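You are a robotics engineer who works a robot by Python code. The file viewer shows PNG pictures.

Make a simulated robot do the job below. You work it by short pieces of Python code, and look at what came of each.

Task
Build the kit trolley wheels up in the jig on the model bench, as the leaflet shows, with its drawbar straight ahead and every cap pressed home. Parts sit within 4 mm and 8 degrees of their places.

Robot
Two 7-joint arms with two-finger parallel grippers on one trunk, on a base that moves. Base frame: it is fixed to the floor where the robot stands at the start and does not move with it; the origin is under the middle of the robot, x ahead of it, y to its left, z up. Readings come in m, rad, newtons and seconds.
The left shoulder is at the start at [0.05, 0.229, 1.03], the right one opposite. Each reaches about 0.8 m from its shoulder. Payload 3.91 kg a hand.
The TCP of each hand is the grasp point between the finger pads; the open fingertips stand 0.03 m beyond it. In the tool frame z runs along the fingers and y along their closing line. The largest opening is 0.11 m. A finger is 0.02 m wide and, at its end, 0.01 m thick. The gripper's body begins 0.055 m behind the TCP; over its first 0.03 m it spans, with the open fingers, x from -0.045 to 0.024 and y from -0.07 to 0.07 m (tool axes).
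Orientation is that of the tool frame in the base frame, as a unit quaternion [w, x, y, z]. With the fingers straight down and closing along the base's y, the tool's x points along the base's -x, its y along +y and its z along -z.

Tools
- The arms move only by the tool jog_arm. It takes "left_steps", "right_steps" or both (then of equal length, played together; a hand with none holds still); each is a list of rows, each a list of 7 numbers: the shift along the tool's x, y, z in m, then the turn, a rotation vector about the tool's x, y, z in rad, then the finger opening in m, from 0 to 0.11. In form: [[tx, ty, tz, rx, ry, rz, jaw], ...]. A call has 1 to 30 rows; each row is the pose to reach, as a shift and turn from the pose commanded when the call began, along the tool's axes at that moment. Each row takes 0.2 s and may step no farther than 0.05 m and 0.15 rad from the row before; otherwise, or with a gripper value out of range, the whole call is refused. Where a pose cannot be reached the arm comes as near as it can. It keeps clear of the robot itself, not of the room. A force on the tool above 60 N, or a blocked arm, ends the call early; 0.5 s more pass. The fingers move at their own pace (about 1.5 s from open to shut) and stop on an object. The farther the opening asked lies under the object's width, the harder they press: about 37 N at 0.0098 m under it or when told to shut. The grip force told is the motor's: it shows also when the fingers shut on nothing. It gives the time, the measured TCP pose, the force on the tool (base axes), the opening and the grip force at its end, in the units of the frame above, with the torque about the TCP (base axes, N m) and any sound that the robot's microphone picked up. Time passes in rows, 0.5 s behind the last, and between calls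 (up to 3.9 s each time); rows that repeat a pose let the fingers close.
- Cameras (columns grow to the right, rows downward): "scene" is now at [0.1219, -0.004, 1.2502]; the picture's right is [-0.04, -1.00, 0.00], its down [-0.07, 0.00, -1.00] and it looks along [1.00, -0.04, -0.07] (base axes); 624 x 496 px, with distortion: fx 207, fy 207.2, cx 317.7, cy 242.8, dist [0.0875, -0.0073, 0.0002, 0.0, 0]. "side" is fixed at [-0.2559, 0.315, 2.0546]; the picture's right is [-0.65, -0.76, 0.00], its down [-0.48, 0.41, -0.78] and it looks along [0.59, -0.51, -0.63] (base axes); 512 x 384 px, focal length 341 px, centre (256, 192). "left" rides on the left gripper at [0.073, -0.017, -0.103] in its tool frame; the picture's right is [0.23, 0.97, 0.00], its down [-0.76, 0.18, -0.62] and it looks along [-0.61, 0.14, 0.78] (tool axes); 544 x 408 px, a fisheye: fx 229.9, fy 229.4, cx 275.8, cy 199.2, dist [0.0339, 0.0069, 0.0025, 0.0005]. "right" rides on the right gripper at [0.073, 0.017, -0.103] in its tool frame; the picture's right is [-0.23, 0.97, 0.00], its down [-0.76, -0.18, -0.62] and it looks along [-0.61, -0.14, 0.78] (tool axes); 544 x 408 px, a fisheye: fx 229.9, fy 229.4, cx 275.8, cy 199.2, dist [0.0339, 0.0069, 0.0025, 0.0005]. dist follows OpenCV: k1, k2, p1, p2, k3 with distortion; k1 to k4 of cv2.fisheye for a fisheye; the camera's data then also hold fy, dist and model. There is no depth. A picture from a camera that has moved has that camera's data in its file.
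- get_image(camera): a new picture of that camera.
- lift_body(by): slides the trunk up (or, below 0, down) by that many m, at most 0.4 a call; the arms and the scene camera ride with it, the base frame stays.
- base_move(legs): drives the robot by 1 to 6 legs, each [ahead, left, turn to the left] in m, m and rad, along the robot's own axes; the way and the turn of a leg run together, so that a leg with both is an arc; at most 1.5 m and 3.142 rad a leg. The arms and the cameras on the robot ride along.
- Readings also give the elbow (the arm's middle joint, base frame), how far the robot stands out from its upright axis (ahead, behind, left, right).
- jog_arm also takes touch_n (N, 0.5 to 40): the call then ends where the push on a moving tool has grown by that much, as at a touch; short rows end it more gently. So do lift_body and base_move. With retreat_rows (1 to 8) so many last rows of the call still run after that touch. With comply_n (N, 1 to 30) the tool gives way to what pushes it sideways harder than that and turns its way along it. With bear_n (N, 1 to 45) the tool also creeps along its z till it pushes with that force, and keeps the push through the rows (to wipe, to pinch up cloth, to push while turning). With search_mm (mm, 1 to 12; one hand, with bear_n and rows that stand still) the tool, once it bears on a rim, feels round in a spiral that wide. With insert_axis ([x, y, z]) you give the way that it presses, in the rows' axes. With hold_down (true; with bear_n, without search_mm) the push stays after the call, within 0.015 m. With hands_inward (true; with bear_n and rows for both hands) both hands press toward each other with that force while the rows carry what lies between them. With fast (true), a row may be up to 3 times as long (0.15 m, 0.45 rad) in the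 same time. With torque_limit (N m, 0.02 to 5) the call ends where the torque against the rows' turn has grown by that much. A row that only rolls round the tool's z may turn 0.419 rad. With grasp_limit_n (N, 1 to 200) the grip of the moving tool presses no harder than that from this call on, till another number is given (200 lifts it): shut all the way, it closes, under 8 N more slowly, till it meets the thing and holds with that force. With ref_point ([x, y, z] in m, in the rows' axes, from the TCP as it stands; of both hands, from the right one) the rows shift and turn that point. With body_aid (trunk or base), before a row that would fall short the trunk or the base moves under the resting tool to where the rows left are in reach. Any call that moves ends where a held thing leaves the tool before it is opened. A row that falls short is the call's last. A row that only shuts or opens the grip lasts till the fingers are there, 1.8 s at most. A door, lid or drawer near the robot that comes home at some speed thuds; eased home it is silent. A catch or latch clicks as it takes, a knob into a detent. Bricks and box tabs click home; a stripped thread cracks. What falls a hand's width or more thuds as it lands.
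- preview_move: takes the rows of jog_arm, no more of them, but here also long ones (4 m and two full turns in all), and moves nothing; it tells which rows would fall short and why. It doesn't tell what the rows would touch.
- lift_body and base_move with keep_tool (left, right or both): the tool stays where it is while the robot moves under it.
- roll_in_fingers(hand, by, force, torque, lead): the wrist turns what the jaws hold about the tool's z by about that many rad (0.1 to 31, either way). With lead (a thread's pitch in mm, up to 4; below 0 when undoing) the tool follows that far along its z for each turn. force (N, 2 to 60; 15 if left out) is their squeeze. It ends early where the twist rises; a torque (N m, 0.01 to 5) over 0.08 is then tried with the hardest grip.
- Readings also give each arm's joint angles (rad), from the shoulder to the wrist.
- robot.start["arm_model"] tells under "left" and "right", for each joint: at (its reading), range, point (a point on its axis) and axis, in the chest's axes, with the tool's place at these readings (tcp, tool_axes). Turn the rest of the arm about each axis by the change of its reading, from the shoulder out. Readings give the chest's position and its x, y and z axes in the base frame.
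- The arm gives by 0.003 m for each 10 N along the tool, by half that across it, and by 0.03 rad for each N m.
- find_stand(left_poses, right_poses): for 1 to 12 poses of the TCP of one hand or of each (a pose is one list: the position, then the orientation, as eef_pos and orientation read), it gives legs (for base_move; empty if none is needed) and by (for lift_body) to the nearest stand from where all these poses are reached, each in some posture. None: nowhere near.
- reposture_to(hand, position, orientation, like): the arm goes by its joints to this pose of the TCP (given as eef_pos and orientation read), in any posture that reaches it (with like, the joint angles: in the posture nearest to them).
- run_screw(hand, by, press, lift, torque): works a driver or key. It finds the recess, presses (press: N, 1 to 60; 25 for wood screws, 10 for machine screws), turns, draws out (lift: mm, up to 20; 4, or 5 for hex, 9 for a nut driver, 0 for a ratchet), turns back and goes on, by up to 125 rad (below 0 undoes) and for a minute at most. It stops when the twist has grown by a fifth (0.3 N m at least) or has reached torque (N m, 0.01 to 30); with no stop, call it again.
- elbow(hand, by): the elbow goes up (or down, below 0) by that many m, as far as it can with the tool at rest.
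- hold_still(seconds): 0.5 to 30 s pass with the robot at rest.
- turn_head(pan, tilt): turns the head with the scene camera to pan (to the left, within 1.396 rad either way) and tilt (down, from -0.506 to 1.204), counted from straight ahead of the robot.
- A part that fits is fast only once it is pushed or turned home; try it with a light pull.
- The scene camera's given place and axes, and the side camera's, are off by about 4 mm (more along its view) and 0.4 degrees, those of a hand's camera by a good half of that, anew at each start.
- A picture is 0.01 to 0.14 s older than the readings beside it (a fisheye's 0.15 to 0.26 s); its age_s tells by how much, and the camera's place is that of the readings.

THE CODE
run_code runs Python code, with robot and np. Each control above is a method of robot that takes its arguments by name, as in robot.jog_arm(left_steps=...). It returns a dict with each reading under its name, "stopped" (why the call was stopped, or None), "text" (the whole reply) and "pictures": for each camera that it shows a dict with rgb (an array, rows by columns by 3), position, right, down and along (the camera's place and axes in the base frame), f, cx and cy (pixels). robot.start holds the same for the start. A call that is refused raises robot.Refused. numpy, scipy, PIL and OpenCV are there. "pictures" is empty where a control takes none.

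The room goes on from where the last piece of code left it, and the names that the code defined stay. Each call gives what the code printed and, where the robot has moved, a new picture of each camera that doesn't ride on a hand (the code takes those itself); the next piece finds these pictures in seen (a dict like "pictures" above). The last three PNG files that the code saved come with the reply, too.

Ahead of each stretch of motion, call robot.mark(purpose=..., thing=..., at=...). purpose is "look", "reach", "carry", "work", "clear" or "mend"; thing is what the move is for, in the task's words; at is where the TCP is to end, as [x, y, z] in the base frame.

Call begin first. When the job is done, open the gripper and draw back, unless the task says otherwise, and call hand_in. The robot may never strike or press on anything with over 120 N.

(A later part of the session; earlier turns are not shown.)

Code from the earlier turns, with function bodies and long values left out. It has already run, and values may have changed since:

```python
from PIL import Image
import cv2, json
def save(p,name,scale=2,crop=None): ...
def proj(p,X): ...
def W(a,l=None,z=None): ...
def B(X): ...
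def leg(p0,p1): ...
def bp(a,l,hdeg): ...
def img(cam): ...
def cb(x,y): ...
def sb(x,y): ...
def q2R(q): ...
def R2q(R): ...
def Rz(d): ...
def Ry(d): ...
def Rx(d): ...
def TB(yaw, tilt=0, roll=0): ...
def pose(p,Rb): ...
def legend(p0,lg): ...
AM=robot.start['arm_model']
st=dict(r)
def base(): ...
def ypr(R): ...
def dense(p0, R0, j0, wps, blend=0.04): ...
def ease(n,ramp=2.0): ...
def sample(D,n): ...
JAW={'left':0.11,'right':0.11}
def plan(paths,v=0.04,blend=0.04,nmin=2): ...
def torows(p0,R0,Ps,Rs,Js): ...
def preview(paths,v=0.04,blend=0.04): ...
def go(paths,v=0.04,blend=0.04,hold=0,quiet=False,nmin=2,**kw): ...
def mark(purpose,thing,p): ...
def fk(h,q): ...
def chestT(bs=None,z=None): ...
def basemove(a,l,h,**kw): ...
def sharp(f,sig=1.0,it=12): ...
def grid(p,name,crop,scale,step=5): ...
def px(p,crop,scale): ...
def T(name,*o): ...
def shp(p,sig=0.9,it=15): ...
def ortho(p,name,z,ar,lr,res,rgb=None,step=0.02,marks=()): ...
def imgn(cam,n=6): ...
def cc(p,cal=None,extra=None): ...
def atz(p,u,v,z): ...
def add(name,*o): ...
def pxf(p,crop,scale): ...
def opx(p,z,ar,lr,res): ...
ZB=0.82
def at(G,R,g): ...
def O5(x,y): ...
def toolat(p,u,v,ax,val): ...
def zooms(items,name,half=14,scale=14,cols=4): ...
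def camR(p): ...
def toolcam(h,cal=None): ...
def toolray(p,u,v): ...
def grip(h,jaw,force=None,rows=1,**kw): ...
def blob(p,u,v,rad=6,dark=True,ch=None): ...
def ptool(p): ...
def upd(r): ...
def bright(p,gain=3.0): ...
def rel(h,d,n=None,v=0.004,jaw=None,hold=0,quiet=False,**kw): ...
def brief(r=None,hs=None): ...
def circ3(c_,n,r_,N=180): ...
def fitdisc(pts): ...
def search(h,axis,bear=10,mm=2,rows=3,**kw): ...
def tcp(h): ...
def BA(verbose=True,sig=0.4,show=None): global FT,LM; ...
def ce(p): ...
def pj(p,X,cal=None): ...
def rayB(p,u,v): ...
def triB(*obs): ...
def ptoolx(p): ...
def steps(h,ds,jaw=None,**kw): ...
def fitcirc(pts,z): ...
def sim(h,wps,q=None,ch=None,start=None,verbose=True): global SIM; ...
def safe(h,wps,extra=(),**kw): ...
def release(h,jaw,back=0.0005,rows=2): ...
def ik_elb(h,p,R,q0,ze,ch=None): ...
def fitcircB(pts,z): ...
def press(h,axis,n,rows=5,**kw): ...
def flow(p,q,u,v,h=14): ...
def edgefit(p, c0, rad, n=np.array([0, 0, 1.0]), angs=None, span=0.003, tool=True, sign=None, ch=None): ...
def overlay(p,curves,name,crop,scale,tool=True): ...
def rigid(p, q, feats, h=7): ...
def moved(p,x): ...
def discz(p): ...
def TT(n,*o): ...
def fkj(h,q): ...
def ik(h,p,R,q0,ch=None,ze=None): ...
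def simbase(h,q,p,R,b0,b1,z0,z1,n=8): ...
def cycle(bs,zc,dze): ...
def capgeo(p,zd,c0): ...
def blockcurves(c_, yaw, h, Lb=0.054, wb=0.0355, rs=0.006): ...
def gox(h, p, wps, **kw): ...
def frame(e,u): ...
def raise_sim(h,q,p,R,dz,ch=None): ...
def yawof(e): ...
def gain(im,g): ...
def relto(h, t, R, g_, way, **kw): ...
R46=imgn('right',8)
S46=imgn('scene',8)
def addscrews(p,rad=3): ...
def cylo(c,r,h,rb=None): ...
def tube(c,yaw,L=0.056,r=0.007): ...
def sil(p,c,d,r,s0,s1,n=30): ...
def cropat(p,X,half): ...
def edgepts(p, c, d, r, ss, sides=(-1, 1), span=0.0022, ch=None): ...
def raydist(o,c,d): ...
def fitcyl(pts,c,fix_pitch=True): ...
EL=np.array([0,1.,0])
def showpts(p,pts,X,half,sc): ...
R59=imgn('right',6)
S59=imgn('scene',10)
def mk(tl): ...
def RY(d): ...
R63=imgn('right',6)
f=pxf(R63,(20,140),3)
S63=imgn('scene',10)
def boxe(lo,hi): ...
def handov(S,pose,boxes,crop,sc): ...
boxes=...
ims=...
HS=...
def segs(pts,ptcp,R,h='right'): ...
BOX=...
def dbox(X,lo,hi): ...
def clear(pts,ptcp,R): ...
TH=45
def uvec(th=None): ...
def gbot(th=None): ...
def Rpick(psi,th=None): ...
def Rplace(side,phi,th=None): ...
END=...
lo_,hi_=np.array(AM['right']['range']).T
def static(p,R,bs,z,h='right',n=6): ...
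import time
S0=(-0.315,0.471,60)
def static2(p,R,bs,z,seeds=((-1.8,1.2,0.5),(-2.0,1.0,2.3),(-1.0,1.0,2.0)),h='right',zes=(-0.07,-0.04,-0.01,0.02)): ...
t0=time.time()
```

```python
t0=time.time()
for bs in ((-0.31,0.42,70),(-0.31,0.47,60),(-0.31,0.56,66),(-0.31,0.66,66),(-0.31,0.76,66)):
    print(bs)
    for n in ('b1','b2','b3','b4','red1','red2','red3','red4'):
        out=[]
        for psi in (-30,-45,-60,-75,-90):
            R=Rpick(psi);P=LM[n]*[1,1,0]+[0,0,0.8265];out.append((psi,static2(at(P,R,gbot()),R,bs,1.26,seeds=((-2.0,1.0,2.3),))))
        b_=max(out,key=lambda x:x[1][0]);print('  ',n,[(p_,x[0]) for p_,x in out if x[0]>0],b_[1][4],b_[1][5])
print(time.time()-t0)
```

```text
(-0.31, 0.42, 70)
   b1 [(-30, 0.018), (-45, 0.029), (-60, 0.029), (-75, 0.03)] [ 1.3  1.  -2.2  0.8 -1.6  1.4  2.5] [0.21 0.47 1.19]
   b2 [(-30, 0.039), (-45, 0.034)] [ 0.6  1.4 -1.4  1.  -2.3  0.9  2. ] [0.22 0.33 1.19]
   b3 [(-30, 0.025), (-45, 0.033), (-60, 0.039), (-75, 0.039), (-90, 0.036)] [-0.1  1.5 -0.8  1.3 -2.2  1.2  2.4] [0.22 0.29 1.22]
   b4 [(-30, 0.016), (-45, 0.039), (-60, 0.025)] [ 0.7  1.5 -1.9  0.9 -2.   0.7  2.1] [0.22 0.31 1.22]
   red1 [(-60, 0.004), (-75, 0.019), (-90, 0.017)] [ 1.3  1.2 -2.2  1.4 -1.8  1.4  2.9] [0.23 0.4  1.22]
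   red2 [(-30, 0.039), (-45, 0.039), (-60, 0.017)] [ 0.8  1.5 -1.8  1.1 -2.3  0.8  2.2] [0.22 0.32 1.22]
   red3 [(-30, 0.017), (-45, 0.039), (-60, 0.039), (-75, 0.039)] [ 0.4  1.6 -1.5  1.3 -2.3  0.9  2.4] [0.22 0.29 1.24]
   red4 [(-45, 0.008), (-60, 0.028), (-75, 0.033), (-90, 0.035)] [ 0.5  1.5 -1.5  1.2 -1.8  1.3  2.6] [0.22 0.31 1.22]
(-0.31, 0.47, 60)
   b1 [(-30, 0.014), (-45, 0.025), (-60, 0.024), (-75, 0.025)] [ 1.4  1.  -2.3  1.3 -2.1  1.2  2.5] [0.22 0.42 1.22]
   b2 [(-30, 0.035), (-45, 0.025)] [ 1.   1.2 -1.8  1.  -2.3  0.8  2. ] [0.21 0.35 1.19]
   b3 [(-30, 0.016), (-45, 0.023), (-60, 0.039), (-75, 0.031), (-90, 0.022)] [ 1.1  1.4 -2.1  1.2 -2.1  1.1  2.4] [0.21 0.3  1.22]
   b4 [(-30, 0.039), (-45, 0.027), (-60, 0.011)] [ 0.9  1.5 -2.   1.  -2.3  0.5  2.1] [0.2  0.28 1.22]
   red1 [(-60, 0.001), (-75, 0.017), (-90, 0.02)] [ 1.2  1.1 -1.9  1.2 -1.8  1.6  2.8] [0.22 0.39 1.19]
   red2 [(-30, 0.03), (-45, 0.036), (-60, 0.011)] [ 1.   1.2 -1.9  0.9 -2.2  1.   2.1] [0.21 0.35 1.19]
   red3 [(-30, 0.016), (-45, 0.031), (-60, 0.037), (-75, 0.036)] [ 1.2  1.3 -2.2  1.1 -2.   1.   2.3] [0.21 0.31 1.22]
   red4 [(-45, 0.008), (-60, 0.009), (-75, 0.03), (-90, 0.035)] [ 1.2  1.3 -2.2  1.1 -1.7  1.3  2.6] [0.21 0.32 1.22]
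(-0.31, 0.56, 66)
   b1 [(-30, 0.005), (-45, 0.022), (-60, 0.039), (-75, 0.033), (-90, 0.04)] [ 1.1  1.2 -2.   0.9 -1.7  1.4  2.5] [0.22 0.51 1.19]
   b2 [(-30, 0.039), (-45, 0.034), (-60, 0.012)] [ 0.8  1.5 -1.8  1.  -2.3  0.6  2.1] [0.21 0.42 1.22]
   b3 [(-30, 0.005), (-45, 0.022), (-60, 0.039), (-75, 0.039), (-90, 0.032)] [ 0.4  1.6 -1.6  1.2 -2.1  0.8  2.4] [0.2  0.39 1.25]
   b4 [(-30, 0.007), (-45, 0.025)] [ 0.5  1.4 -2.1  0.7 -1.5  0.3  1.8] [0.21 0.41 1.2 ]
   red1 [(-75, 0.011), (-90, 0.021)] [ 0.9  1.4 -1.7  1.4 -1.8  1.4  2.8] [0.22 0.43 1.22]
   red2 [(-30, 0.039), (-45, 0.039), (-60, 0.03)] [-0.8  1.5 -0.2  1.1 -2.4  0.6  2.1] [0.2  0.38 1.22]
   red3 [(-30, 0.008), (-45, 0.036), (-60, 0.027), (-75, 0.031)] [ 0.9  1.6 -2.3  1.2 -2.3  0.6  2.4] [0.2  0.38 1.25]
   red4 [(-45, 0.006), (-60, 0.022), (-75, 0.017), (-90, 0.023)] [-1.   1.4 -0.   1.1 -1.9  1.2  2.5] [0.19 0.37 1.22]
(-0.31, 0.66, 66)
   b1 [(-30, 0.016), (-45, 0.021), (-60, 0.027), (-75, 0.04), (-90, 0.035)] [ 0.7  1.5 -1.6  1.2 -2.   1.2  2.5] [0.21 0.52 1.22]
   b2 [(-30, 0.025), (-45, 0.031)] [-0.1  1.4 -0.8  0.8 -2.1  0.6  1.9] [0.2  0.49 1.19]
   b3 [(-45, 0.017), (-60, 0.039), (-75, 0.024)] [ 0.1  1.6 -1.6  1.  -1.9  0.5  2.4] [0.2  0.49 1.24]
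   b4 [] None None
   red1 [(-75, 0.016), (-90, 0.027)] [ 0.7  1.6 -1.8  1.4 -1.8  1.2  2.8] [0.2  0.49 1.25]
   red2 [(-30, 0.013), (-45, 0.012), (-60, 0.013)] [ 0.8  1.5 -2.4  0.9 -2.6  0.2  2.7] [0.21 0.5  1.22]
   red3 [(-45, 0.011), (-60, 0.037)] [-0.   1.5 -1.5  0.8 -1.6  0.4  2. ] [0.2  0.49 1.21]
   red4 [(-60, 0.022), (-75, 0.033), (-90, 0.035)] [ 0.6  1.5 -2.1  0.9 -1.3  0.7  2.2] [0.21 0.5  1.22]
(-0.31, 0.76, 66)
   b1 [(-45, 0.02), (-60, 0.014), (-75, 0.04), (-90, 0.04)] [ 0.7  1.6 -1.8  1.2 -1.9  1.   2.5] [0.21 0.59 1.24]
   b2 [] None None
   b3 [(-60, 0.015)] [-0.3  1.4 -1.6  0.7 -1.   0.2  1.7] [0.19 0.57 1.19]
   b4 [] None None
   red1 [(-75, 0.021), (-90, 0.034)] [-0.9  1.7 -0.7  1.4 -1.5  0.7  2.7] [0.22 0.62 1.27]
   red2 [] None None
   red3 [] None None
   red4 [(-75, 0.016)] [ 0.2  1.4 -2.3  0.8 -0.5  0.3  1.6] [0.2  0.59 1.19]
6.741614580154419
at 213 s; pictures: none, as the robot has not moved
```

```python
c,sd=END['FR']
for th in (45,52,58):
  for bs in ((-0.31,0.42,70),(-0.31,0.47,60),(-0.31,0.56,66)):
    out=[]
    for phi in (30,40,50,60):
        R=Rplace(sd,phi,th);b_=static2(at(c-[0,0.05,0],R,gbot(th)),R,bs,1.275);out.append((phi,b_))
    b_=max(out,key=lambda x:x[1][0]);print(th,bs,[(p_,x[0],x[1],x[3]) for p_,x in out],b_[1][4],b_[1][5])
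for th in (45,52,58):
    R=Rpick(-60,th);p=at([0,0,0],R,gbot(th));print(th,((p+HS[:,:3]@R.T)[:,2]-HS[:,3]).round(3))
```

```text
45 (-0.31, 0.42, 70) [(30, 0.004, 'leaf', 0.0), (40, 0.013, 'leaf', 0.49), (50, 0.022, 'leaf', 0.31), (60, 0.019, 'leaf', 0.76)] [ 1.2  1.3 -2.3  1.5  0.4  0.8  1.6] [0.23 0.36 1.23]
45 (-0.31, 0.47, 60) [(30, 0.001, 'leaf', 0.0), (40, 0.009, 'leaf', 0.38), (50, 0.017, 'leaf', 0.17), (60, 0.013, 'leaf', 0.48)] [ 1.4  1.2 -2.4  1.4  0.4  0.8  1.6] [0.22 0.36 1.23]
45 (-0.31, 0.56, 66) [(30, -0.001, 'leaf', 0.52), (40, 0.009, 'leaf', 0.04), (50, 0.006, 'leaf', 0.39), (60, 0.02, 'leaf', 0.42)] [ 1.   1.4 -2.1  1.4  0.3  1.1  1.6] [0.21 0.42 1.23]
52 (-0.31, 0.42, 70) [(30, 0.007, 'leaf', 0.36), (40, 0.021, 'leaf', 0.54), (50, 0.031, 'leaf', 0.36), (60, 0.026, 'leaf', 0.71)] [ 1.3  1.3 -2.2  1.4  0.2  0.8  1.8] [0.23 0.37 1.23]
52 (-0.31, 0.47, 60) [(30, 0.007, 'leaf', 0.05), (40, 0.017, 'leaf', 0.45), (50, 0.026, 'leaf', 0.23), (60, 0.021, 'leaf', 0.48)] [ 1.4  1.2 -2.3  1.4  0.1  0.9  1.8] [0.22 0.37 1.23]
52 (-0.31, 0.56, 66) [(30, 0.005, 'leaf', 0.44), (40, 0.026, 'leaf', 0.25), (50, 0.017, 'leaf', 0.54), (60, 0.029, 'leaf', 0.42)] [ 1.   1.4 -2.1  1.4  0.2  1.2  1.7] [0.22 0.43 1.23]
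58 (-0.31, 0.42, 70) [(30, 0.014, 'leaf', 0.46), (40, 0.028, 'leaf', 0.62), (50, 0.038, 'leaf', 0.37), (60, 0.032, 'leaf', 0.65)] [ 1.3  1.3 -2.2  1.4  0.   0.9  2. ] [0.23 0.38 1.23]
58 (-0.31, 0.47, 60) [(30, 0.014, 'leaf', 0.12), (40, 0.024, 'leaf', 0.49), (50, 0.031, 'leaf', 0.26), (60, 0.027, 'leaf', 0.46)] [ 1.4  1.1 -2.3  1.3 -0.   0.9  2. ] [0.22 0.38 1.23]
58 (-0.31, 0.56, 66) [(30, 0.012, 'leaf', 0.45), (40, 0.032, 'leaf', 0.3), (50, 0.025, 'leaf', 0.85), (60, 0.037, 'leaf', 0.36)] [ 1.1  1.4 -2.2  1.3  0.1  1.2  1.8] [0.22 0.44 1.23]
45 [0.052 0.052 0.052 0.038 0.142 0.135 0.078 0.114]
52 [0.043 0.043 0.043 0.027 0.136 0.126 0.064 0.094]
58 [0.034 0.034 0.034 0.016 0.13  0.117 0.051 0.076]
at 213 s; pictures: none, as the robot has not moved
```

```python
TH=55
for bs in ((-0.308,0.53,72),(-0.308,0.57,72),(-0.308,0.61,72)):
    print(bs)
    for e_,(c,sd) in END.items():
        out=[]
        for phi in ((0,15,30) if e_=='RR' else (40,50,60) if e_=='FR' else (-45,-30,-15)):
            R=Rplace(sd,phi);b_=static2(at(c-[0,0.055*sd,0],R,gbot()),R,bs,1.265);out.append((phi,b_))
        b_=max(out,key=lambda x:x[1][0]);print('  ',e_,[(p_,x[0]) for p_,x in out],b_[1][4],b_[1][5])
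    for n in ('b1','b2','b3','b4','red1','red2','red3','red4'):
        out=[]
        for psi in (-30,-45,-60,-75,-90):
            R=Rpick(psi);P=LM[n]*[1,1,0]+[0,0,0.8265];b_=static2(at(P+[0,0,0.012],R,gbot()),R,bs,1.255,seeds=((-2.0,1.0,2.3),));out.append((psi,b_))
        b_=max(out,key=lambda x:x[1][0]);print('  ',n,[(p_,x[0]) for p_,x in out if x[0]>0],b_[1][4],b_[1][5])
```

```text
(-0.308, 0.53, 72)
   RR [(0, 0.038), (15, 0.04), (30, 0.04)] [ 0.1  1.7 -1.1  1.4 -0.   0.7  1.5] [0.22 0.42 1.28]
   RL [(-45, -1), (-30, -1), (-15, -1)] None None
   FR [(40, 0.028), (50, 0.033), (60, 0.031)] [ 1.1  1.6 -2.2  1.6  0.   1.   1.8] [0.22 0.41 1.26]
   FL [(-45, 0.028), (-30, 0.032), (-15, 0.04)] [ 1.5  0.5 -2.2  1.  -1.4  1.6  0.3] [0.14 0.73 1.22]
   b1 [(-30, 0.005), (-45, 0.017), (-60, 0.036), (-75, 0.032), (-90, 0.034)] [ 1.2  1.3 -2.2  1.3 -2.1  1.4  2.7] [0.23 0.49 1.22]
   b2 [(-30, 0.029), (-45, 0.032), (-60, 0.008)] [-0.1  1.4 -0.7  1.  -2.4  1.   2.2] [0.21 0.42 1.19]
   b3 [(-45, 0.008), (-60, 0.034), (-75, 0.034), (-90, 0.034)] [ 0.8  1.6 -2.1  1.3 -2.2  1.   2.6] [0.22 0.41 1.24]
   b4 [(-45, 0.034), (-60, 0.025)] [ 0.3  1.5 -2.   0.9 -2.2  0.5  2.6] [0.22 0.42 1.21]
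   red1 [(-75, 0.014), (-90, 0.019)] [ 0.   1.4 -0.8  1.4 -2.   1.7  2.8] [0.22 0.43 1.19]
   red2 [(-30, 0.027), (-45, 0.034), (-60, 0.034)] [-0.2  1.5 -0.9  1.1 -2.3  0.9  2.4] [0.22 0.42 1.22]
   red3 [(-45, 0.017), (-60, 0.034), (-75, 0.028)] [ 0.1  1.6 -1.5  1.1 -2.1  0.9  2.6] [0.22 0.41 1.24]
   red4 [(-45, 0.001), (-60, 0.006), (-75, 0.009), (-90, 0.016)] [-1.   1.4 -0.   1.1 -1.9  1.3  2.6] [0.21 0.38 1.22]
(-0.308, 0.57, 72)
   RR [(0, 0.037), (15, 0.04), (30, 0.04)] [ 0.7  1.7 -1.7  1.4 -0.1  0.7  1.5] [0.21 0.43 1.28]
   RL [(-45, 0.038), (-30, 0.037), (-15, 0.014)] [ 1.4  0.6 -2.2  0.8 -1.8  1.6  0.4] [0.15 0.75 1.19]
   FR [(40, 0.023), (50, 0.04), (60, 0.037)] [-0.6  1.7 -0.7  1.6  0.4  1.   1.4] [0.23 0.48 1.28]
   FL [(-45, 0.025), (-30, 0.04), (-15, 0.04)] [ 1.5  0.6 -2.2  1.3 -1.6  1.7  0.6] [0.15 0.75 1.22]
   b1 [(-30, 0.005), (-45, 0.012), (-60, 0.033), (-75, 0.032), (-90, 0.039)] [ 1.   1.2 -2.   0.9 -1.7  1.5  2.6] [0.23 0.55 1.19]
   b2 [(-30, 0.012), (-45, 0.034), (-60, 0.021)] [ 0.9  1.5 -2.2  1.  -2.2  0.8  2.4] [0.23 0.48 1.22]
   b3 [(-45, 0.008), (-60, 0.027), (-75, 0.026), (-90, 0.012)] [-0.9  1.7 -0.6  1.3 -2.1  0.8  2.7] [0.23 0.47 1.25]
   b4 [(-45, 0.034)] [-0.6  1.4 -0.9  0.8 -2.2  0.4  2.5] [0.21 0.43 1.2 ]
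   red1 [(-75, 0.008), (-90, 0.018)] [ 0.1  1.5 -1.   1.4 -1.9  1.5  2.9] [0.22 0.47 1.22]
   red2 [(-30, 0.021), (-45, 0.034), (-60, 0.033)] [-0.8  1.5 -0.3  1.1 -2.4  0.8  2.4] [0.21 0.44 1.22]
   red3 [(-45, 0.016), (-60, 0.034), (-75, 0.02)] [ 0.5  1.6 -2.   1.1 -2.   0.7  2.6] [0.22 0.45 1.23]
   red4 [(-60, 0.008), (-75, 0.029), (-90, 0.034)] [-0.2  1.6 -1.2  1.1 -1.6  1.   2.6] [0.22 0.45 1.23]
(-0.308, 0.61, 72)
   RR [(0, 0.04), (15, 0.04), (30, 0.036)] [ 1.3  1.9 -2.1  1.6 -0.4  0.5  1.5] [0.18 0.41 1.28]
   RL [(-45, 0.04), (-30, 0.04), (-15, 0.04)] [ 1.3  0.8 -2.1  1.1 -2.   1.7  0.5] [0.19 0.74 1.2 ]
   FR [(40, 0.018), (50, 0.037), (60, 0.037)] [ 0.   1.7 -1.4  1.5  0.3  1.1  1.4] [0.22 0.49 1.28]
   FL [(-45, 0.03), (-30, 0.038), (-15, 0.04)] [ 1.4  0.8 -2.1  1.4 -1.6  1.6  0.4] [0.19 0.74 1.22]
   b1 [(-30, 0.005), (-45, 0.018), (-60, 0.028), (-75, 0.04), (-90, 0.038)] [ 1.   1.4 -2.   1.2 -1.9  1.4  2.6] [0.23 0.54 1.22]
   b2 [(-30, 0.026), (-45, 0.034), (-60, 0.021)] [ 0.6  1.5 -1.9  1.  -2.2  0.7  2.4] [0.22 0.51 1.22]
   b3 [(-45, 0.008), (-60, 0.032), (-75, 0.006), (-90, 0.023)] [ 0.2  1.6 -1.8  1.2 -2.1  0.7  2.7] [0.22 0.49 1.24]
   b4 [(-45, 0.016)] [-0.7  1.3 -0.9  0.6 -2.1  0.3  2.3] [0.19 0.45 1.18]
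   red1 [(-75, 0.015), (-90, 0.022)] [-0.9  1.4  0.   1.4 -2.   1.5  2.8] [0.21 0.47 1.22]
   red2 [(-30, 0.008), (-45, 0.034), (-60, 0.008)] [ 0.1  1.5 -1.5  1.  -2.3  0.6  2.5] [0.22 0.49 1.22]
   red3 [(-60, 0.034), (-75, 0.034)] [-0.1  1.5 -1.6  1.  -2.   0.6  2.6] [0.22 0.49 1.23]
   red4 [(-60, 0.011), (-75, 0.031), (-90, 0.028)] [ 0.5  1.6 -2.1  1.3 -1.9  0.8  2.7] [0.22 0.48 1.25]
at 213 s; pictures: none, as the robot has not moved
```

```python
def sim(h,wps,q=None,ch=None,start=None,verbose=True,step=30):
    global SIM
    q=np.array(st[h+'_joint angles']) if q is None else q
    p0,R0=start or tcp(h);D=dense(p0,R0,0.1,[(p,R,0.1) for p,R,*_ in wps]);n=int(len(D[0])/step)+3
    mn={};emax=0;lo,hi=np.array(AM[h]['range']).T;mg=9;dq=0;q4=9;q6=9;tr=[]
    for p,R,j in zip(*sample(D,n)):
        q_=q;q,e,pts=ik(h,p,R,q,ch);c_=clear(pts,p,R);emax=max(emax,e);mg=min(mg,np.minimum(q-lo,hi-q).min());dq=max(dq,np.abs(q-q_).max());q4=min(q4,q[3]);q6=min(q6,abs(q[5]));tr.append((p,q,c_,pts[3]))
        for k in c_: mn[k]=min(mn.get(k,9),float(c_[k]))
    if verbose: print(h,'err %.4f'%emax,mn,'margin %.2f dq %.2f q4 %.2f q6 %.2f'%(mg,dq,q4,q6),'q',q.round(2),'elb',pts[3].round(2))
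    SIM=dict(mn,err=emax,margin=mg,ok=emax<0.002 and min(mn.values())>=0.02,clr=min(mn.values()),dq=dq,q4=q4,q6=q6,tr=tr)
    return q
def pickpose(n,psi,up=0.0,back=0.0):
    R=Rpick(psi);P=LM[n]*[1,1,0]+[0,0,0.8265+up]-back*np.array([np.cos(np.radians(psi)),np.sin(np.radians(psi)),0]);return at(P,R,gbot()),R
def placepose(e_,phi,d,dz=0):
    c,sd=END[e_];R=Rplace(sd,phi);return at(c+[0,-d*sd,dz],R,gbot()),R
t,R=tcp('right')
for psi in (-35,-45,-55):
    ph,Rp=pickpose('b4',psi,0.025,0.01)
    w=[(t+[0.002,-0.008,0.012],R,0.0),(np.array([0.24,0.665,0.96]),TB(-110,-3),0.02),(np.array([0.37,0.55,0.97]),TB(-170,-20),0.034),(ph+[-0.03,0.05,0.05],Rpick(psi,48),0.034),(ph,Rp,0.034),(*pickpose('b4',psi),0.034)]
    q=sim('right',w)
    pp,Rq=placepose('RR',15,0.062)
    w2=[(w[-1][0]+[-0.005,0.005,0.04],Rp,0),(np.array([0.43,0.40,0.96]),TB(-245,-15),0),(pp+[0.02,-0.04,0.04],Rplace(1,12,62),0),(pp,Rq,0),(*placepose('RR',15,0),0)]
    q=sim('right',w2,q=q,start=w[-1][:2])
```

```text
right err 0.0000 {'leaf': 0.029, 'wall': 0.124, 'back': 0.188, 'bench': 0.028, 'obj': 0.012} margin 0.14 dq 0.14 q4 0.88 q6 0.60 q [ 1.04  1.25 -2.42  0.88 -2.41  0.6   2.52] elb [0.2  0.33 1.21]
right err 0.0000 {'leaf': 0.035, 'wall': 0.155, 'back': 0.189, 'bench': 0.035, 'obj': 0.019} margin 0.14 dq 0.13 q4 0.92 q6 0.62 q [ 1.28  1.07 -1.95  1.   -0.48  0.76  2.02] elb [0.21 0.4  1.22]
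right err 0.0000 {'leaf': 0.023, 'wall': 0.139, 'back': 0.174, 'bench': 0.028, 'obj': 0.012} margin 0.23 dq 0.16 q4 0.74 q6 0.68 q [ 0.98  1.18 -2.33  0.74 -2.1   0.68  2.32] elb [0.2  0.35 1.19]
right err 0.0000 {'leaf': 0.03, 'wall': 0.164, 'back': 0.175, 'bench': 0.035, 'obj': 0.019} margin 0.22 dq 0.13 q4 0.79 q6 0.71 q [ 1.26  1.07 -1.91  1.   -0.52  0.77  2.03] elb [0.21 0.4  1.22]
right err 0.0000 {'leaf': 0.003, 'wall': 0.151, 'back': 0.16, 'bench': 0.028, 'obj': 0.012} margin 0.31 dq 0.19 q4 0.49 q6 0.79 q [ 0.86  1.07 -2.21  0.49 -1.81  0.79  2.11] elb [0.19 0.37 1.16]
right err 0.0000 {'leaf': 0.016, 'wall': 0.165, 'back': 0.16, 'bench': 0.035, 'obj': 0.019} margin 0.29 dq 0.17 q4 0.57 q6 0.76 q [ 1.24  1.07 -1.88  1.   -0.54  0.77  2.04] elb [0.21 0.4  1.22]
at 213 s; pictures: none, as the robot has not moved
```

```python
psi=-39
ph,Rp=pickpose('b4',psi,0.022,0.012)
w=[(t+[0.002,-0.008,0.012],R,0.0),(np.array([0.24,0.665,0.96]),TB(-110,-3),0.015),(np.array([0.37,0.55,0.97]),TB(-170,-20),0.030),(ph+[-0.03,0.05,0.05],Rpick(psi,48),0.030),(ph,Rp,0.030)]
sim('right',w);assert SIM['ok']
preview({'right':w})
mark('reach','blue spacer',pickpose('b4',psi)[0])
go({'right':w},v=0.04,blend=0.03)
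print(st['right_joint angles'])
R64=imgn('right',8)
save(R64['sh'][::-1,::-1],'a.png',3,(20,140,524,408))
```

```text
right err 0.0000 {'leaf': 0.036, 'wall': 0.131, 'back': 0.192, 'bench': 0.05, 'obj': 0.034} margin 0.20 dq 0.12 q4 1.01 q6 0.74 q [ 1.15  1.33 -2.36  1.01 -2.4   0.74  2.42] elb [0.2  0.31 1.23]
preview 25 rows: every row is in reach
t 217.9 
  right [0.493  0.2521 0.8763] z [ 0.64  -0.512 -0.573] y [-0.628 -0.778 -0.006] w 0.0304 g 0.0 F [-1.  -0.6  0.6] elb [0.2  0.3  1.22]
[1.007, 1.363, -2.145, 1.019, -2.454, 0.777, 2.382]
at 218 s; pictures: scene, side, a.png
```

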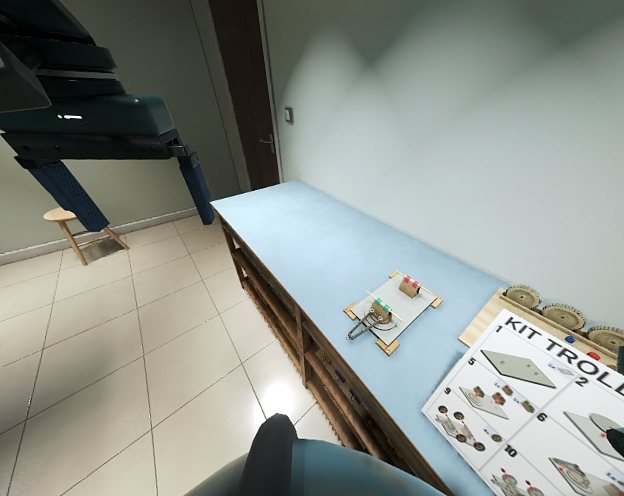

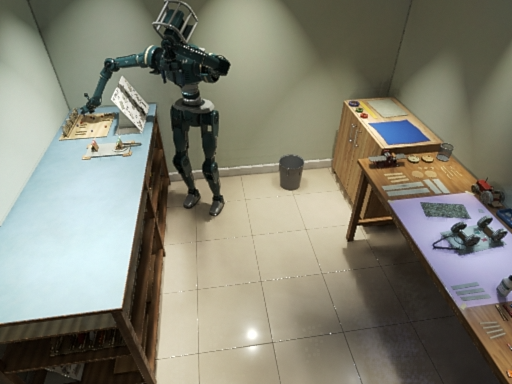

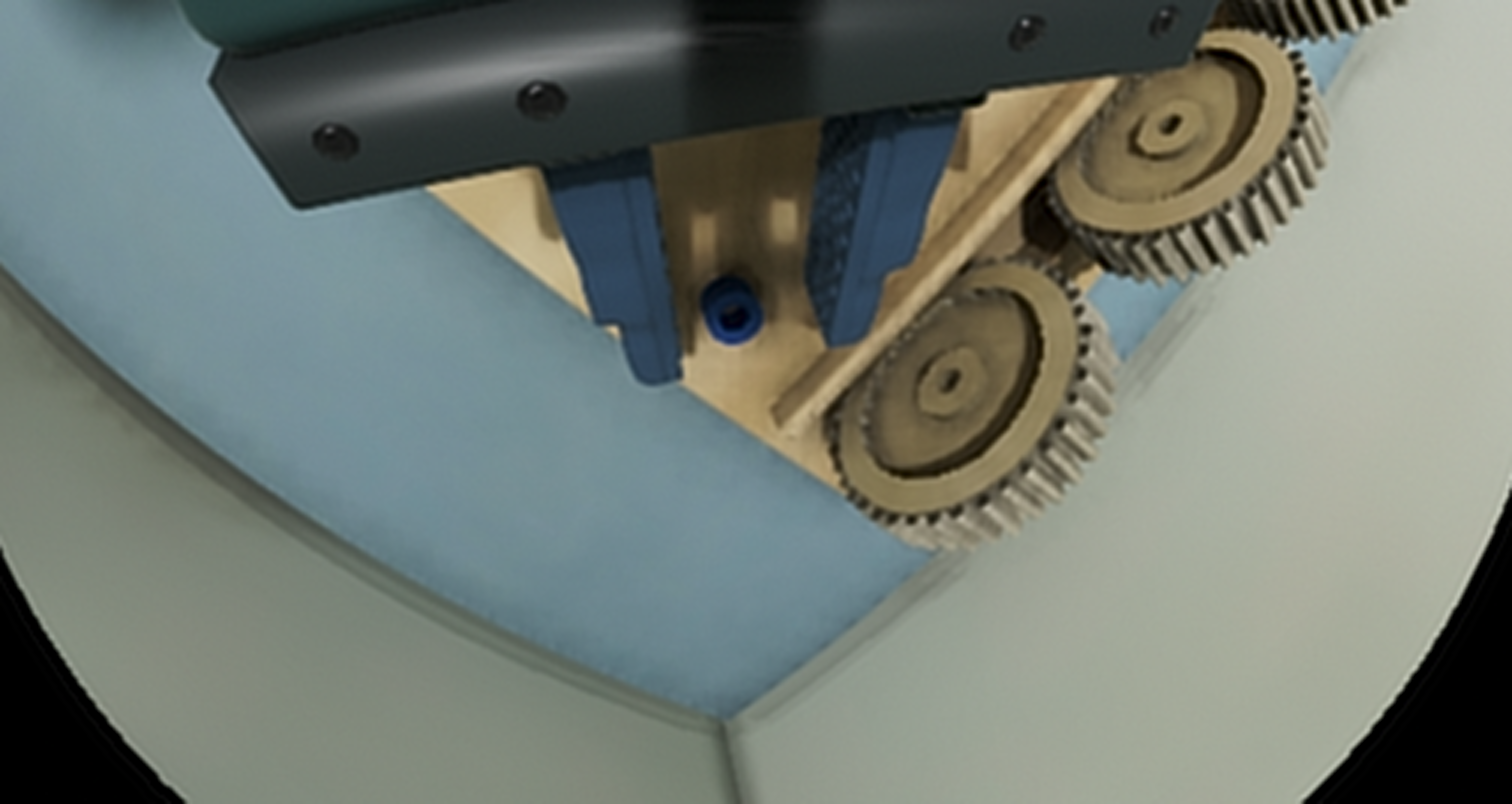

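```python
f=pxf(R64,(20,140),3)
add('b4',f(733,316));add('w4',f(950,381));add('w3',f(1170,125))
BA(show=['b4','w4','w3'])
t,R=ptoolx(R64);print(t,ypr(R))
overlay(R64,cylo(LM['b4'],0.0075,0.012,0.0035),'a.png',(235,215,295,275),14,tool=False)
print('rail',atz(*f(776,410),0.8265),atz(*f(1100,80),0.8265),atz(*f(793,435),0.838))
```

```text
right [ 0.7  2.6 -2.4 -2.3 -0.2 -2.7] +- [0.2 0.4 0.5 1.1 0.9 0.9]
w3       [0.561  0.3452 0.8653] [0.5 0.5 0.7] [0.6, 0.4, 0.2, 0.4, 0.2, 1.4, 0.5, 0.3]
w4       [0.561  0.2576 0.8654] [0.6 0.5 0.7] [0.2, 0.7, 0.2, 0.2, 0.4, 0.2, 1.3, 0.2]
b4       [0.5183 0.2311 0.8376] [0.5 0.6 0.7] [0.2, 0.4, 0.2, 0.7, 0.3, 0.1, 0.2, 0.1]
[0.4927 0.2515 0.8772] ('z', array([ 0.64 , -0.513, -0.573]), 'y', array([-0.628, -0.778, -0.005]))
rail [0.5551 0.2141 0.8265] [0.5609 0.3551 0.8265] [0.5579 0.2145 0.838 ]
at 218 s; pictures: a.png
```

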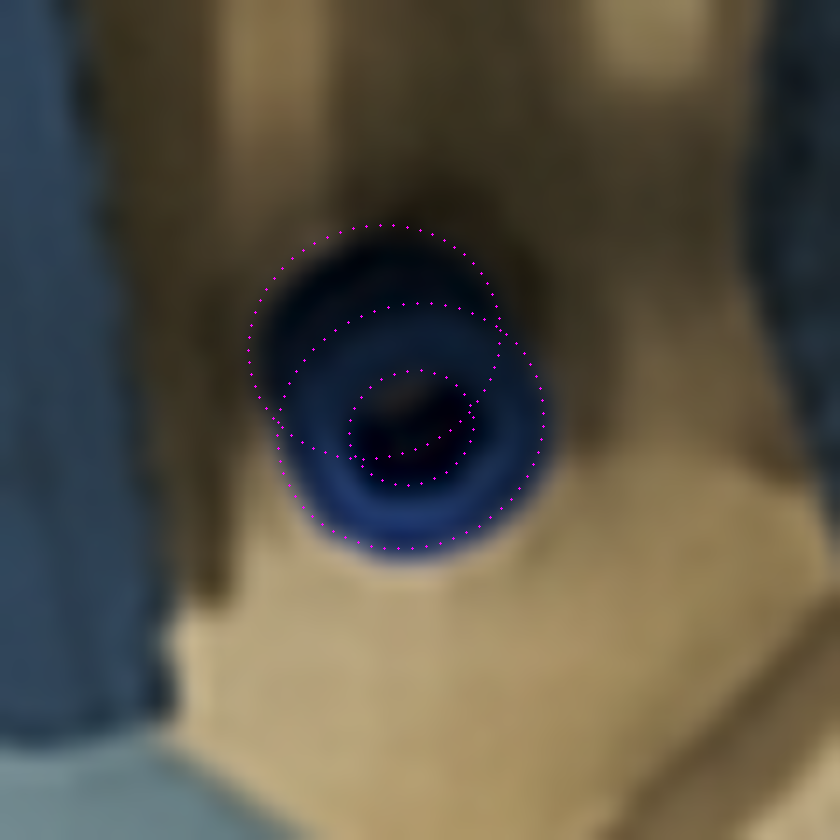

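```python
def descend(pic,n,psi,fwd=0.001,zb=0.8262,jaw=0.028):
    R=Rpick(psi);d=np.array([np.cos(np.radians(psi)),np.sin(np.radians(psi)),0]);P=LM[n]*[1,1,0]+[0,0,zb]+fwd*d
    t,R0_=ptoolx(pic);p0=t+R0_@gbot();JAW['right']=jaw
    way=[(P+(p0-P)*[(1-k)**2,(1-k)**2,1-k],R) for k in np.linspace(0,1,7)[1:]]
    return relto('right',t,R0_,gbot(),way,touch_n=4)
descend(R64,'b4',psi)
R65=imgn('right',4)
save(R65['sh'][::-1,::-1],'a.png',3,(20,140,524,408))
```

```text
t 219.6 
  right [0.5054 0.2411 0.8541] z [ 0.636 -0.517 -0.572] y [-0.629 -0.777  0.003] w 0.0279 g 0.1 F [ 0.1 -0.4 -0.8] elb [0.2  0.32 1.2 ]
at 220 s; pictures: scene, side, a.png
```

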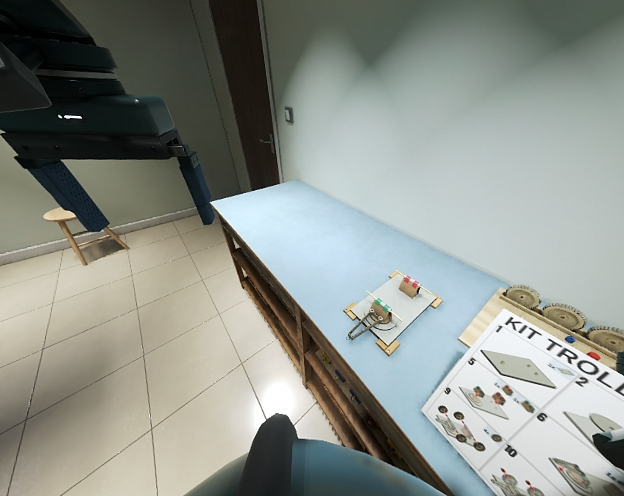

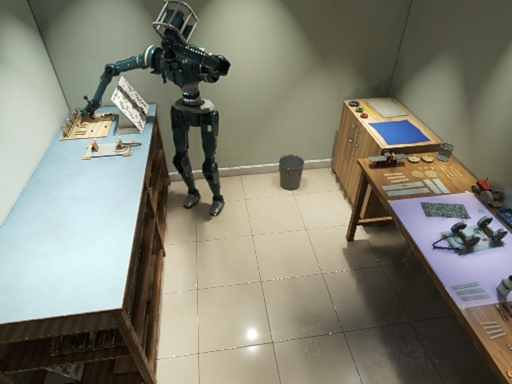

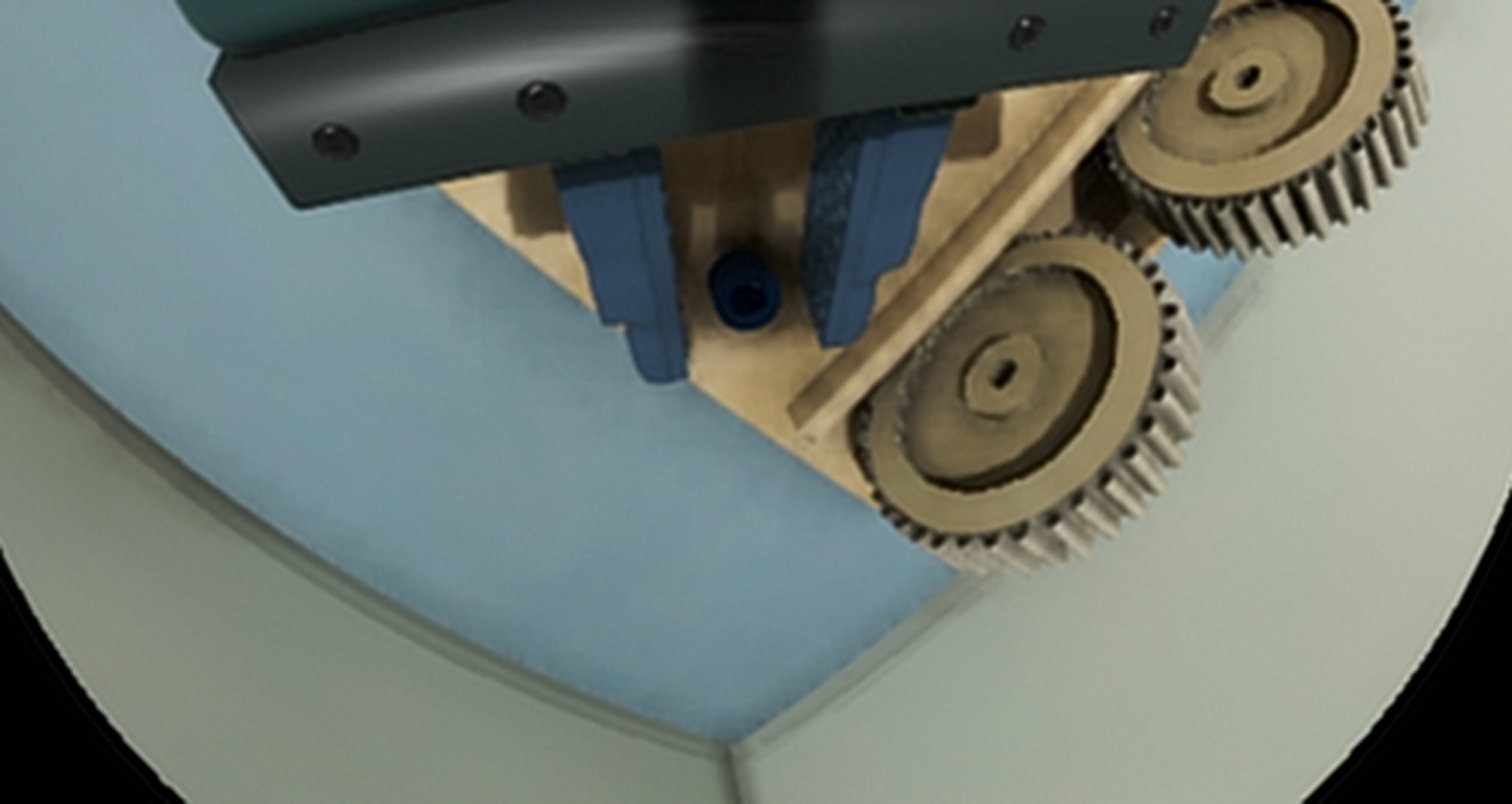

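```python
grip('right',0.0,force=15)
R66=imgn('right',12)
f=pxf(R65,(20,140),3);add('b4',f(747,298));add('w4',f(1004,374));add('w3',f(1247,77))
f=pxf(R66,(20,140),3);add('w4',f(1004,374));add('w3',f(1247,77))
BA(show=['b4','w4','w3'])
t,R=ptoolx(R66);u=R.T@np.array([0,0,-1.]);gtop=R.T@(LM['b4']-t);print(u,uvec(),gtop,gtop+0.012*u,gbot())
def bright(p,g=0.55):
    q=dict(p);q['sh']=(255*np.clip(p['f32']/255,0,1)**g).astype(np.uint8);return q
def cylt(gtop,u,r,h,rb=None): return [circ3(gtop,u,r,60),circ3(gtop+h*u,u,r,60)]+([circ3(gtop,u,rb,30)] if rb else [])
overlay(bright(R66),cylt(gtop,u,0.0075,0.012,0.0037),'a.png',(238,208,298,268),14)
```

```text
t 220.9 
  right [0.5056 0.2409 0.8541] z [ 0.636 -0.517 -0.572] y [-0.629 -0.777  0.003] w 0.014 g 14.2 F [ 0.2 -0.2 -0.6] elb [0.2  0.32 1.2 ]
right [ 0.7  3.  -2.8 -2.4 -0.  -2.8] +- [0.2 0.4 0.4 1.1 0.9 0.9]
w3       [0.5612 0.3452 0.8658] [0.5 0.4 0.6] [0.2, 0.4, 0.2, 1.4, 0.5, 0.2, 0.1, 0.1]
w4       [0.5614 0.2576 0.866 ] [0.5 0.5 0.6] [0.2, 0.2, 0.5, 0.1, 1.3, 0.1, 0.2, 0.2]
b4       [0.5185 0.2311 0.8382] [0.4 0.5 0.7] [0.4, 0.2, 0.7, 0.3, 0.1, 0.2, 0.1, 0.0]
[-0.8193 -0.005   0.5733] [-0.8192  0.      0.5736] [-0.0033 -0.0011  0.023 ] [-0.0131 -0.0011  0.0299] [-0.0117  0.      0.0324]
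at 221 s; pictures: scene, side, a.png
```

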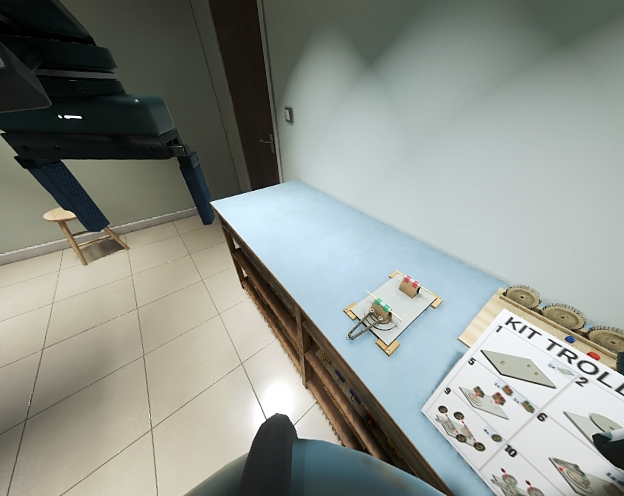

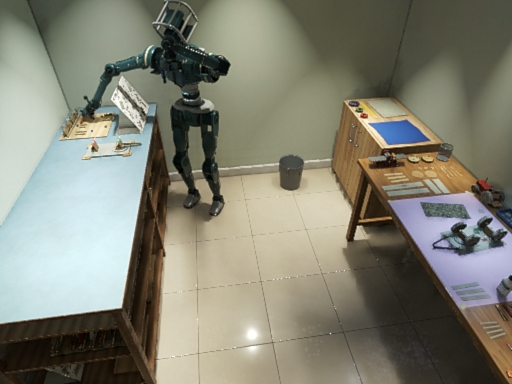

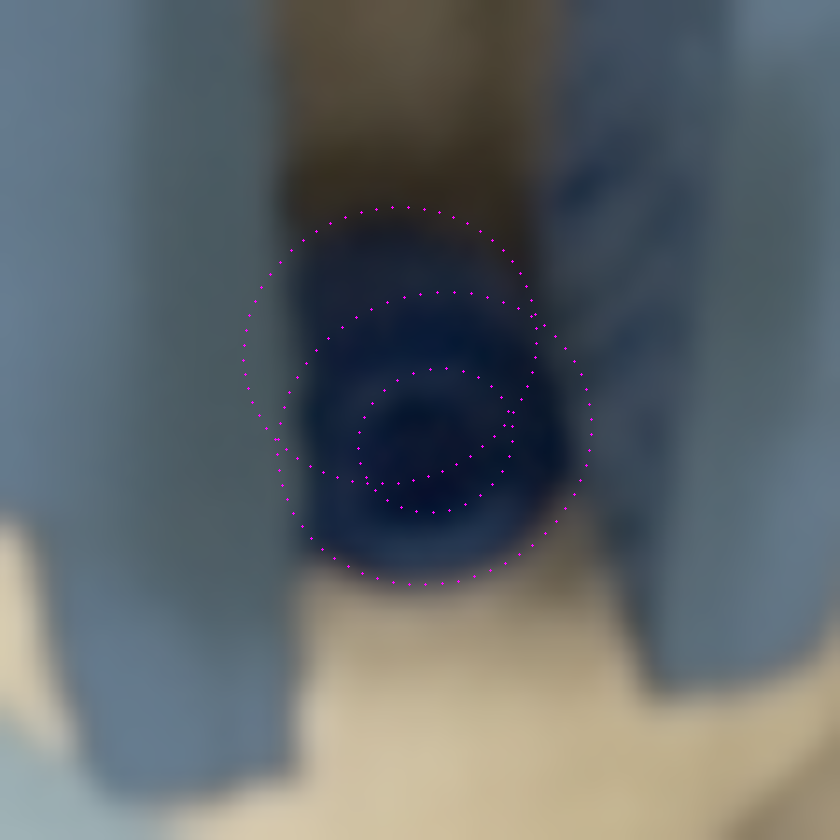

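```python
gtop=np.array([-0.003,0,0.0235]);gb=gtop+0.012*uvec()
def placepose(e_,phi,d,dz=0,g=None):
    c,sd=END[e_];R=Rplace(sd,phi);return at(c+[0,-d*sd,dz],R,gb if g is None else g),R
t,R=tcp('right')
pp,Rq=placepose('RR',15,0.061)
w=[(t+[-0.004,0.004,0.035],R,0),(np.array([0.43,0.40,0.95]),TB(-245,-15),0),(pp+[0.02,-0.04,0.03],Rplace(1,12,62),0),(pp,Rq,0)]
sim('right',w+[(*placepose('RR',15,0),0)]);print([ (c['obj']) for p_,q_,c,e in SIM['tr']][:5])
assert SIM['leaf']>0.02 and SIM['err']<0.001
mark('carry','blue spacer',placepose('RR',15,0)[0])
go({'right':w},v=0.04,blend=0.03)
print(st['right_joint angles'])
R67=imgn('right',12)
save(R67['sh'][::-1,::-1],'a.png',3,(20,140,524,408))
```

```text
right err 0.0000 {'leaf': 0.028, 'wall': 0.162, 'back': 0.181, 'bench': 0.034, 'obj': 0.018} margin 0.41 dq 0.11 q4 0.85 q6 0.68 q [ 1.14  1.08 -1.72  1.   -0.66  0.79  2.09] elb [0.21 0.4  1.21]
[np.float64(0.018), np.float64(0.039), np.float64(0.056), np.float64(0.068), np.float64(0.077)]
t 225.1 
  right [0.3345 0.64   0.9063] z [-0.21   0.576 -0.79 ] y [-0.967 -0.001  0.257] w 0.014 g 14.2 F [ 0.4 -0.5 -1.1] elb [0.21 0.35 1.22]
[1.1, 1.244, -1.705, 1.141, -0.627, 0.777, 2.019]
at 225 s; pictures: scene, side, a.png
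```

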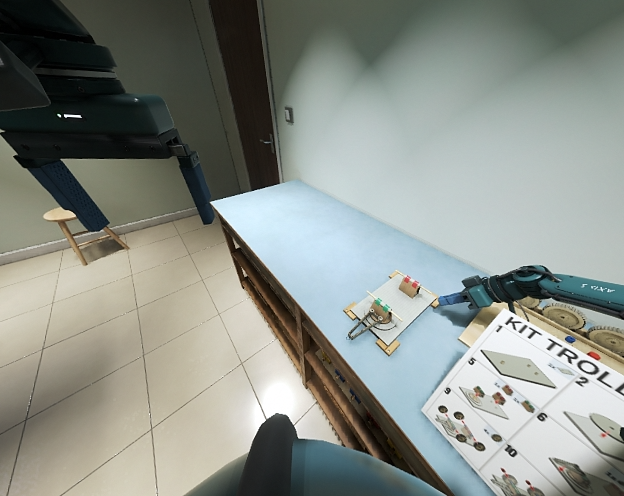

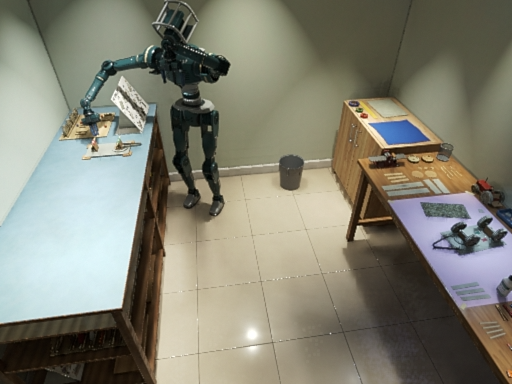

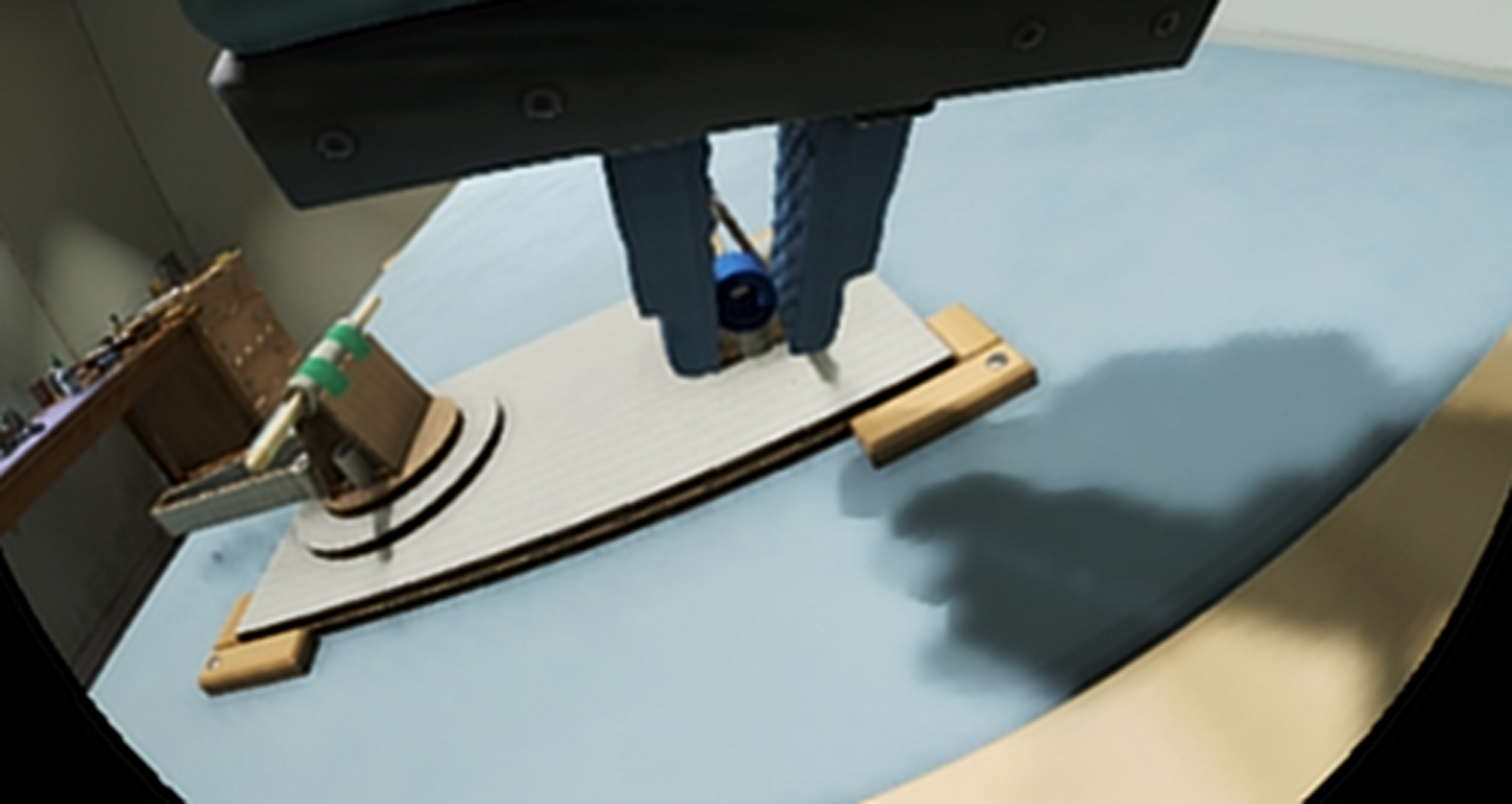

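```python
f=pxf(R67,(20,140),3);add('sBR',f(997,361));add('sFR',f(213,663))
BA(show=['sBR','sFR'])
t,R=ptoolx(R67);print(t,ypr(R))
def axlecurves(p,c,d,s0,s1,r=0.0028): return sil(p,c,d,r,s0,s1,20)+[circ3(c+s0*d,d,r,24)]
crop=(238,200,298,260)
ca=np.array([0.3297,0.7563,0.886])
a1=overlay(bright(R67,0.7),[t+X@R.T for X in cylt(gtop,uvec(),0.0074,0.012,0.0037)]+axlecurves(R67,ca,EL,-0.0668,-0.027),None,crop,14,tool=False)
a0=overlay(bright(R67,0.7),[],None,crop,14)
Image.fromarray(np.hstack([a0,a1])).save('a.png')
print('bore lead',t+R@gb,R@uvec())
cf=np.array([0.1692,0.7575,0.886]);df=np.array([0.02,1,0])
overlay(R67,axlecurves(R67,cf,df,-0.0672,-0.028)+axlecurves(R67,cf,df,0.0672,0.028),'b.png',(85,230,165,310),10,tool=False)
```

```text
right [ 0.7  3.1 -2.9 -2.4  0.  -2.9] +- [0.2 0.4 0.4 1.1 0.9 0.8]
sFR      [0.0984 0.6736 0.8272] [0.3 0.3 0.6] [0.1, 0.1, 0.2, 0.4, 0.2, 0.4, 0.2, 0.0]
sBR      [0.391  0.6735 0.8273] [0.3 0.3 0.5] [0.3, 0.4, 0.3, 0.4, 0.4, 0.5, 0.4, 0.2]
[0.3352 0.64   0.9058] ('z', array([-0.209,  0.576, -0.79 ]), 'y', array([-0.967,  0.   ,  0.255]))
bore lead [0.3308 0.668  0.8889] [0.0011 1.     0.0032]
at 225 s; pictures: a.png, b.png
```

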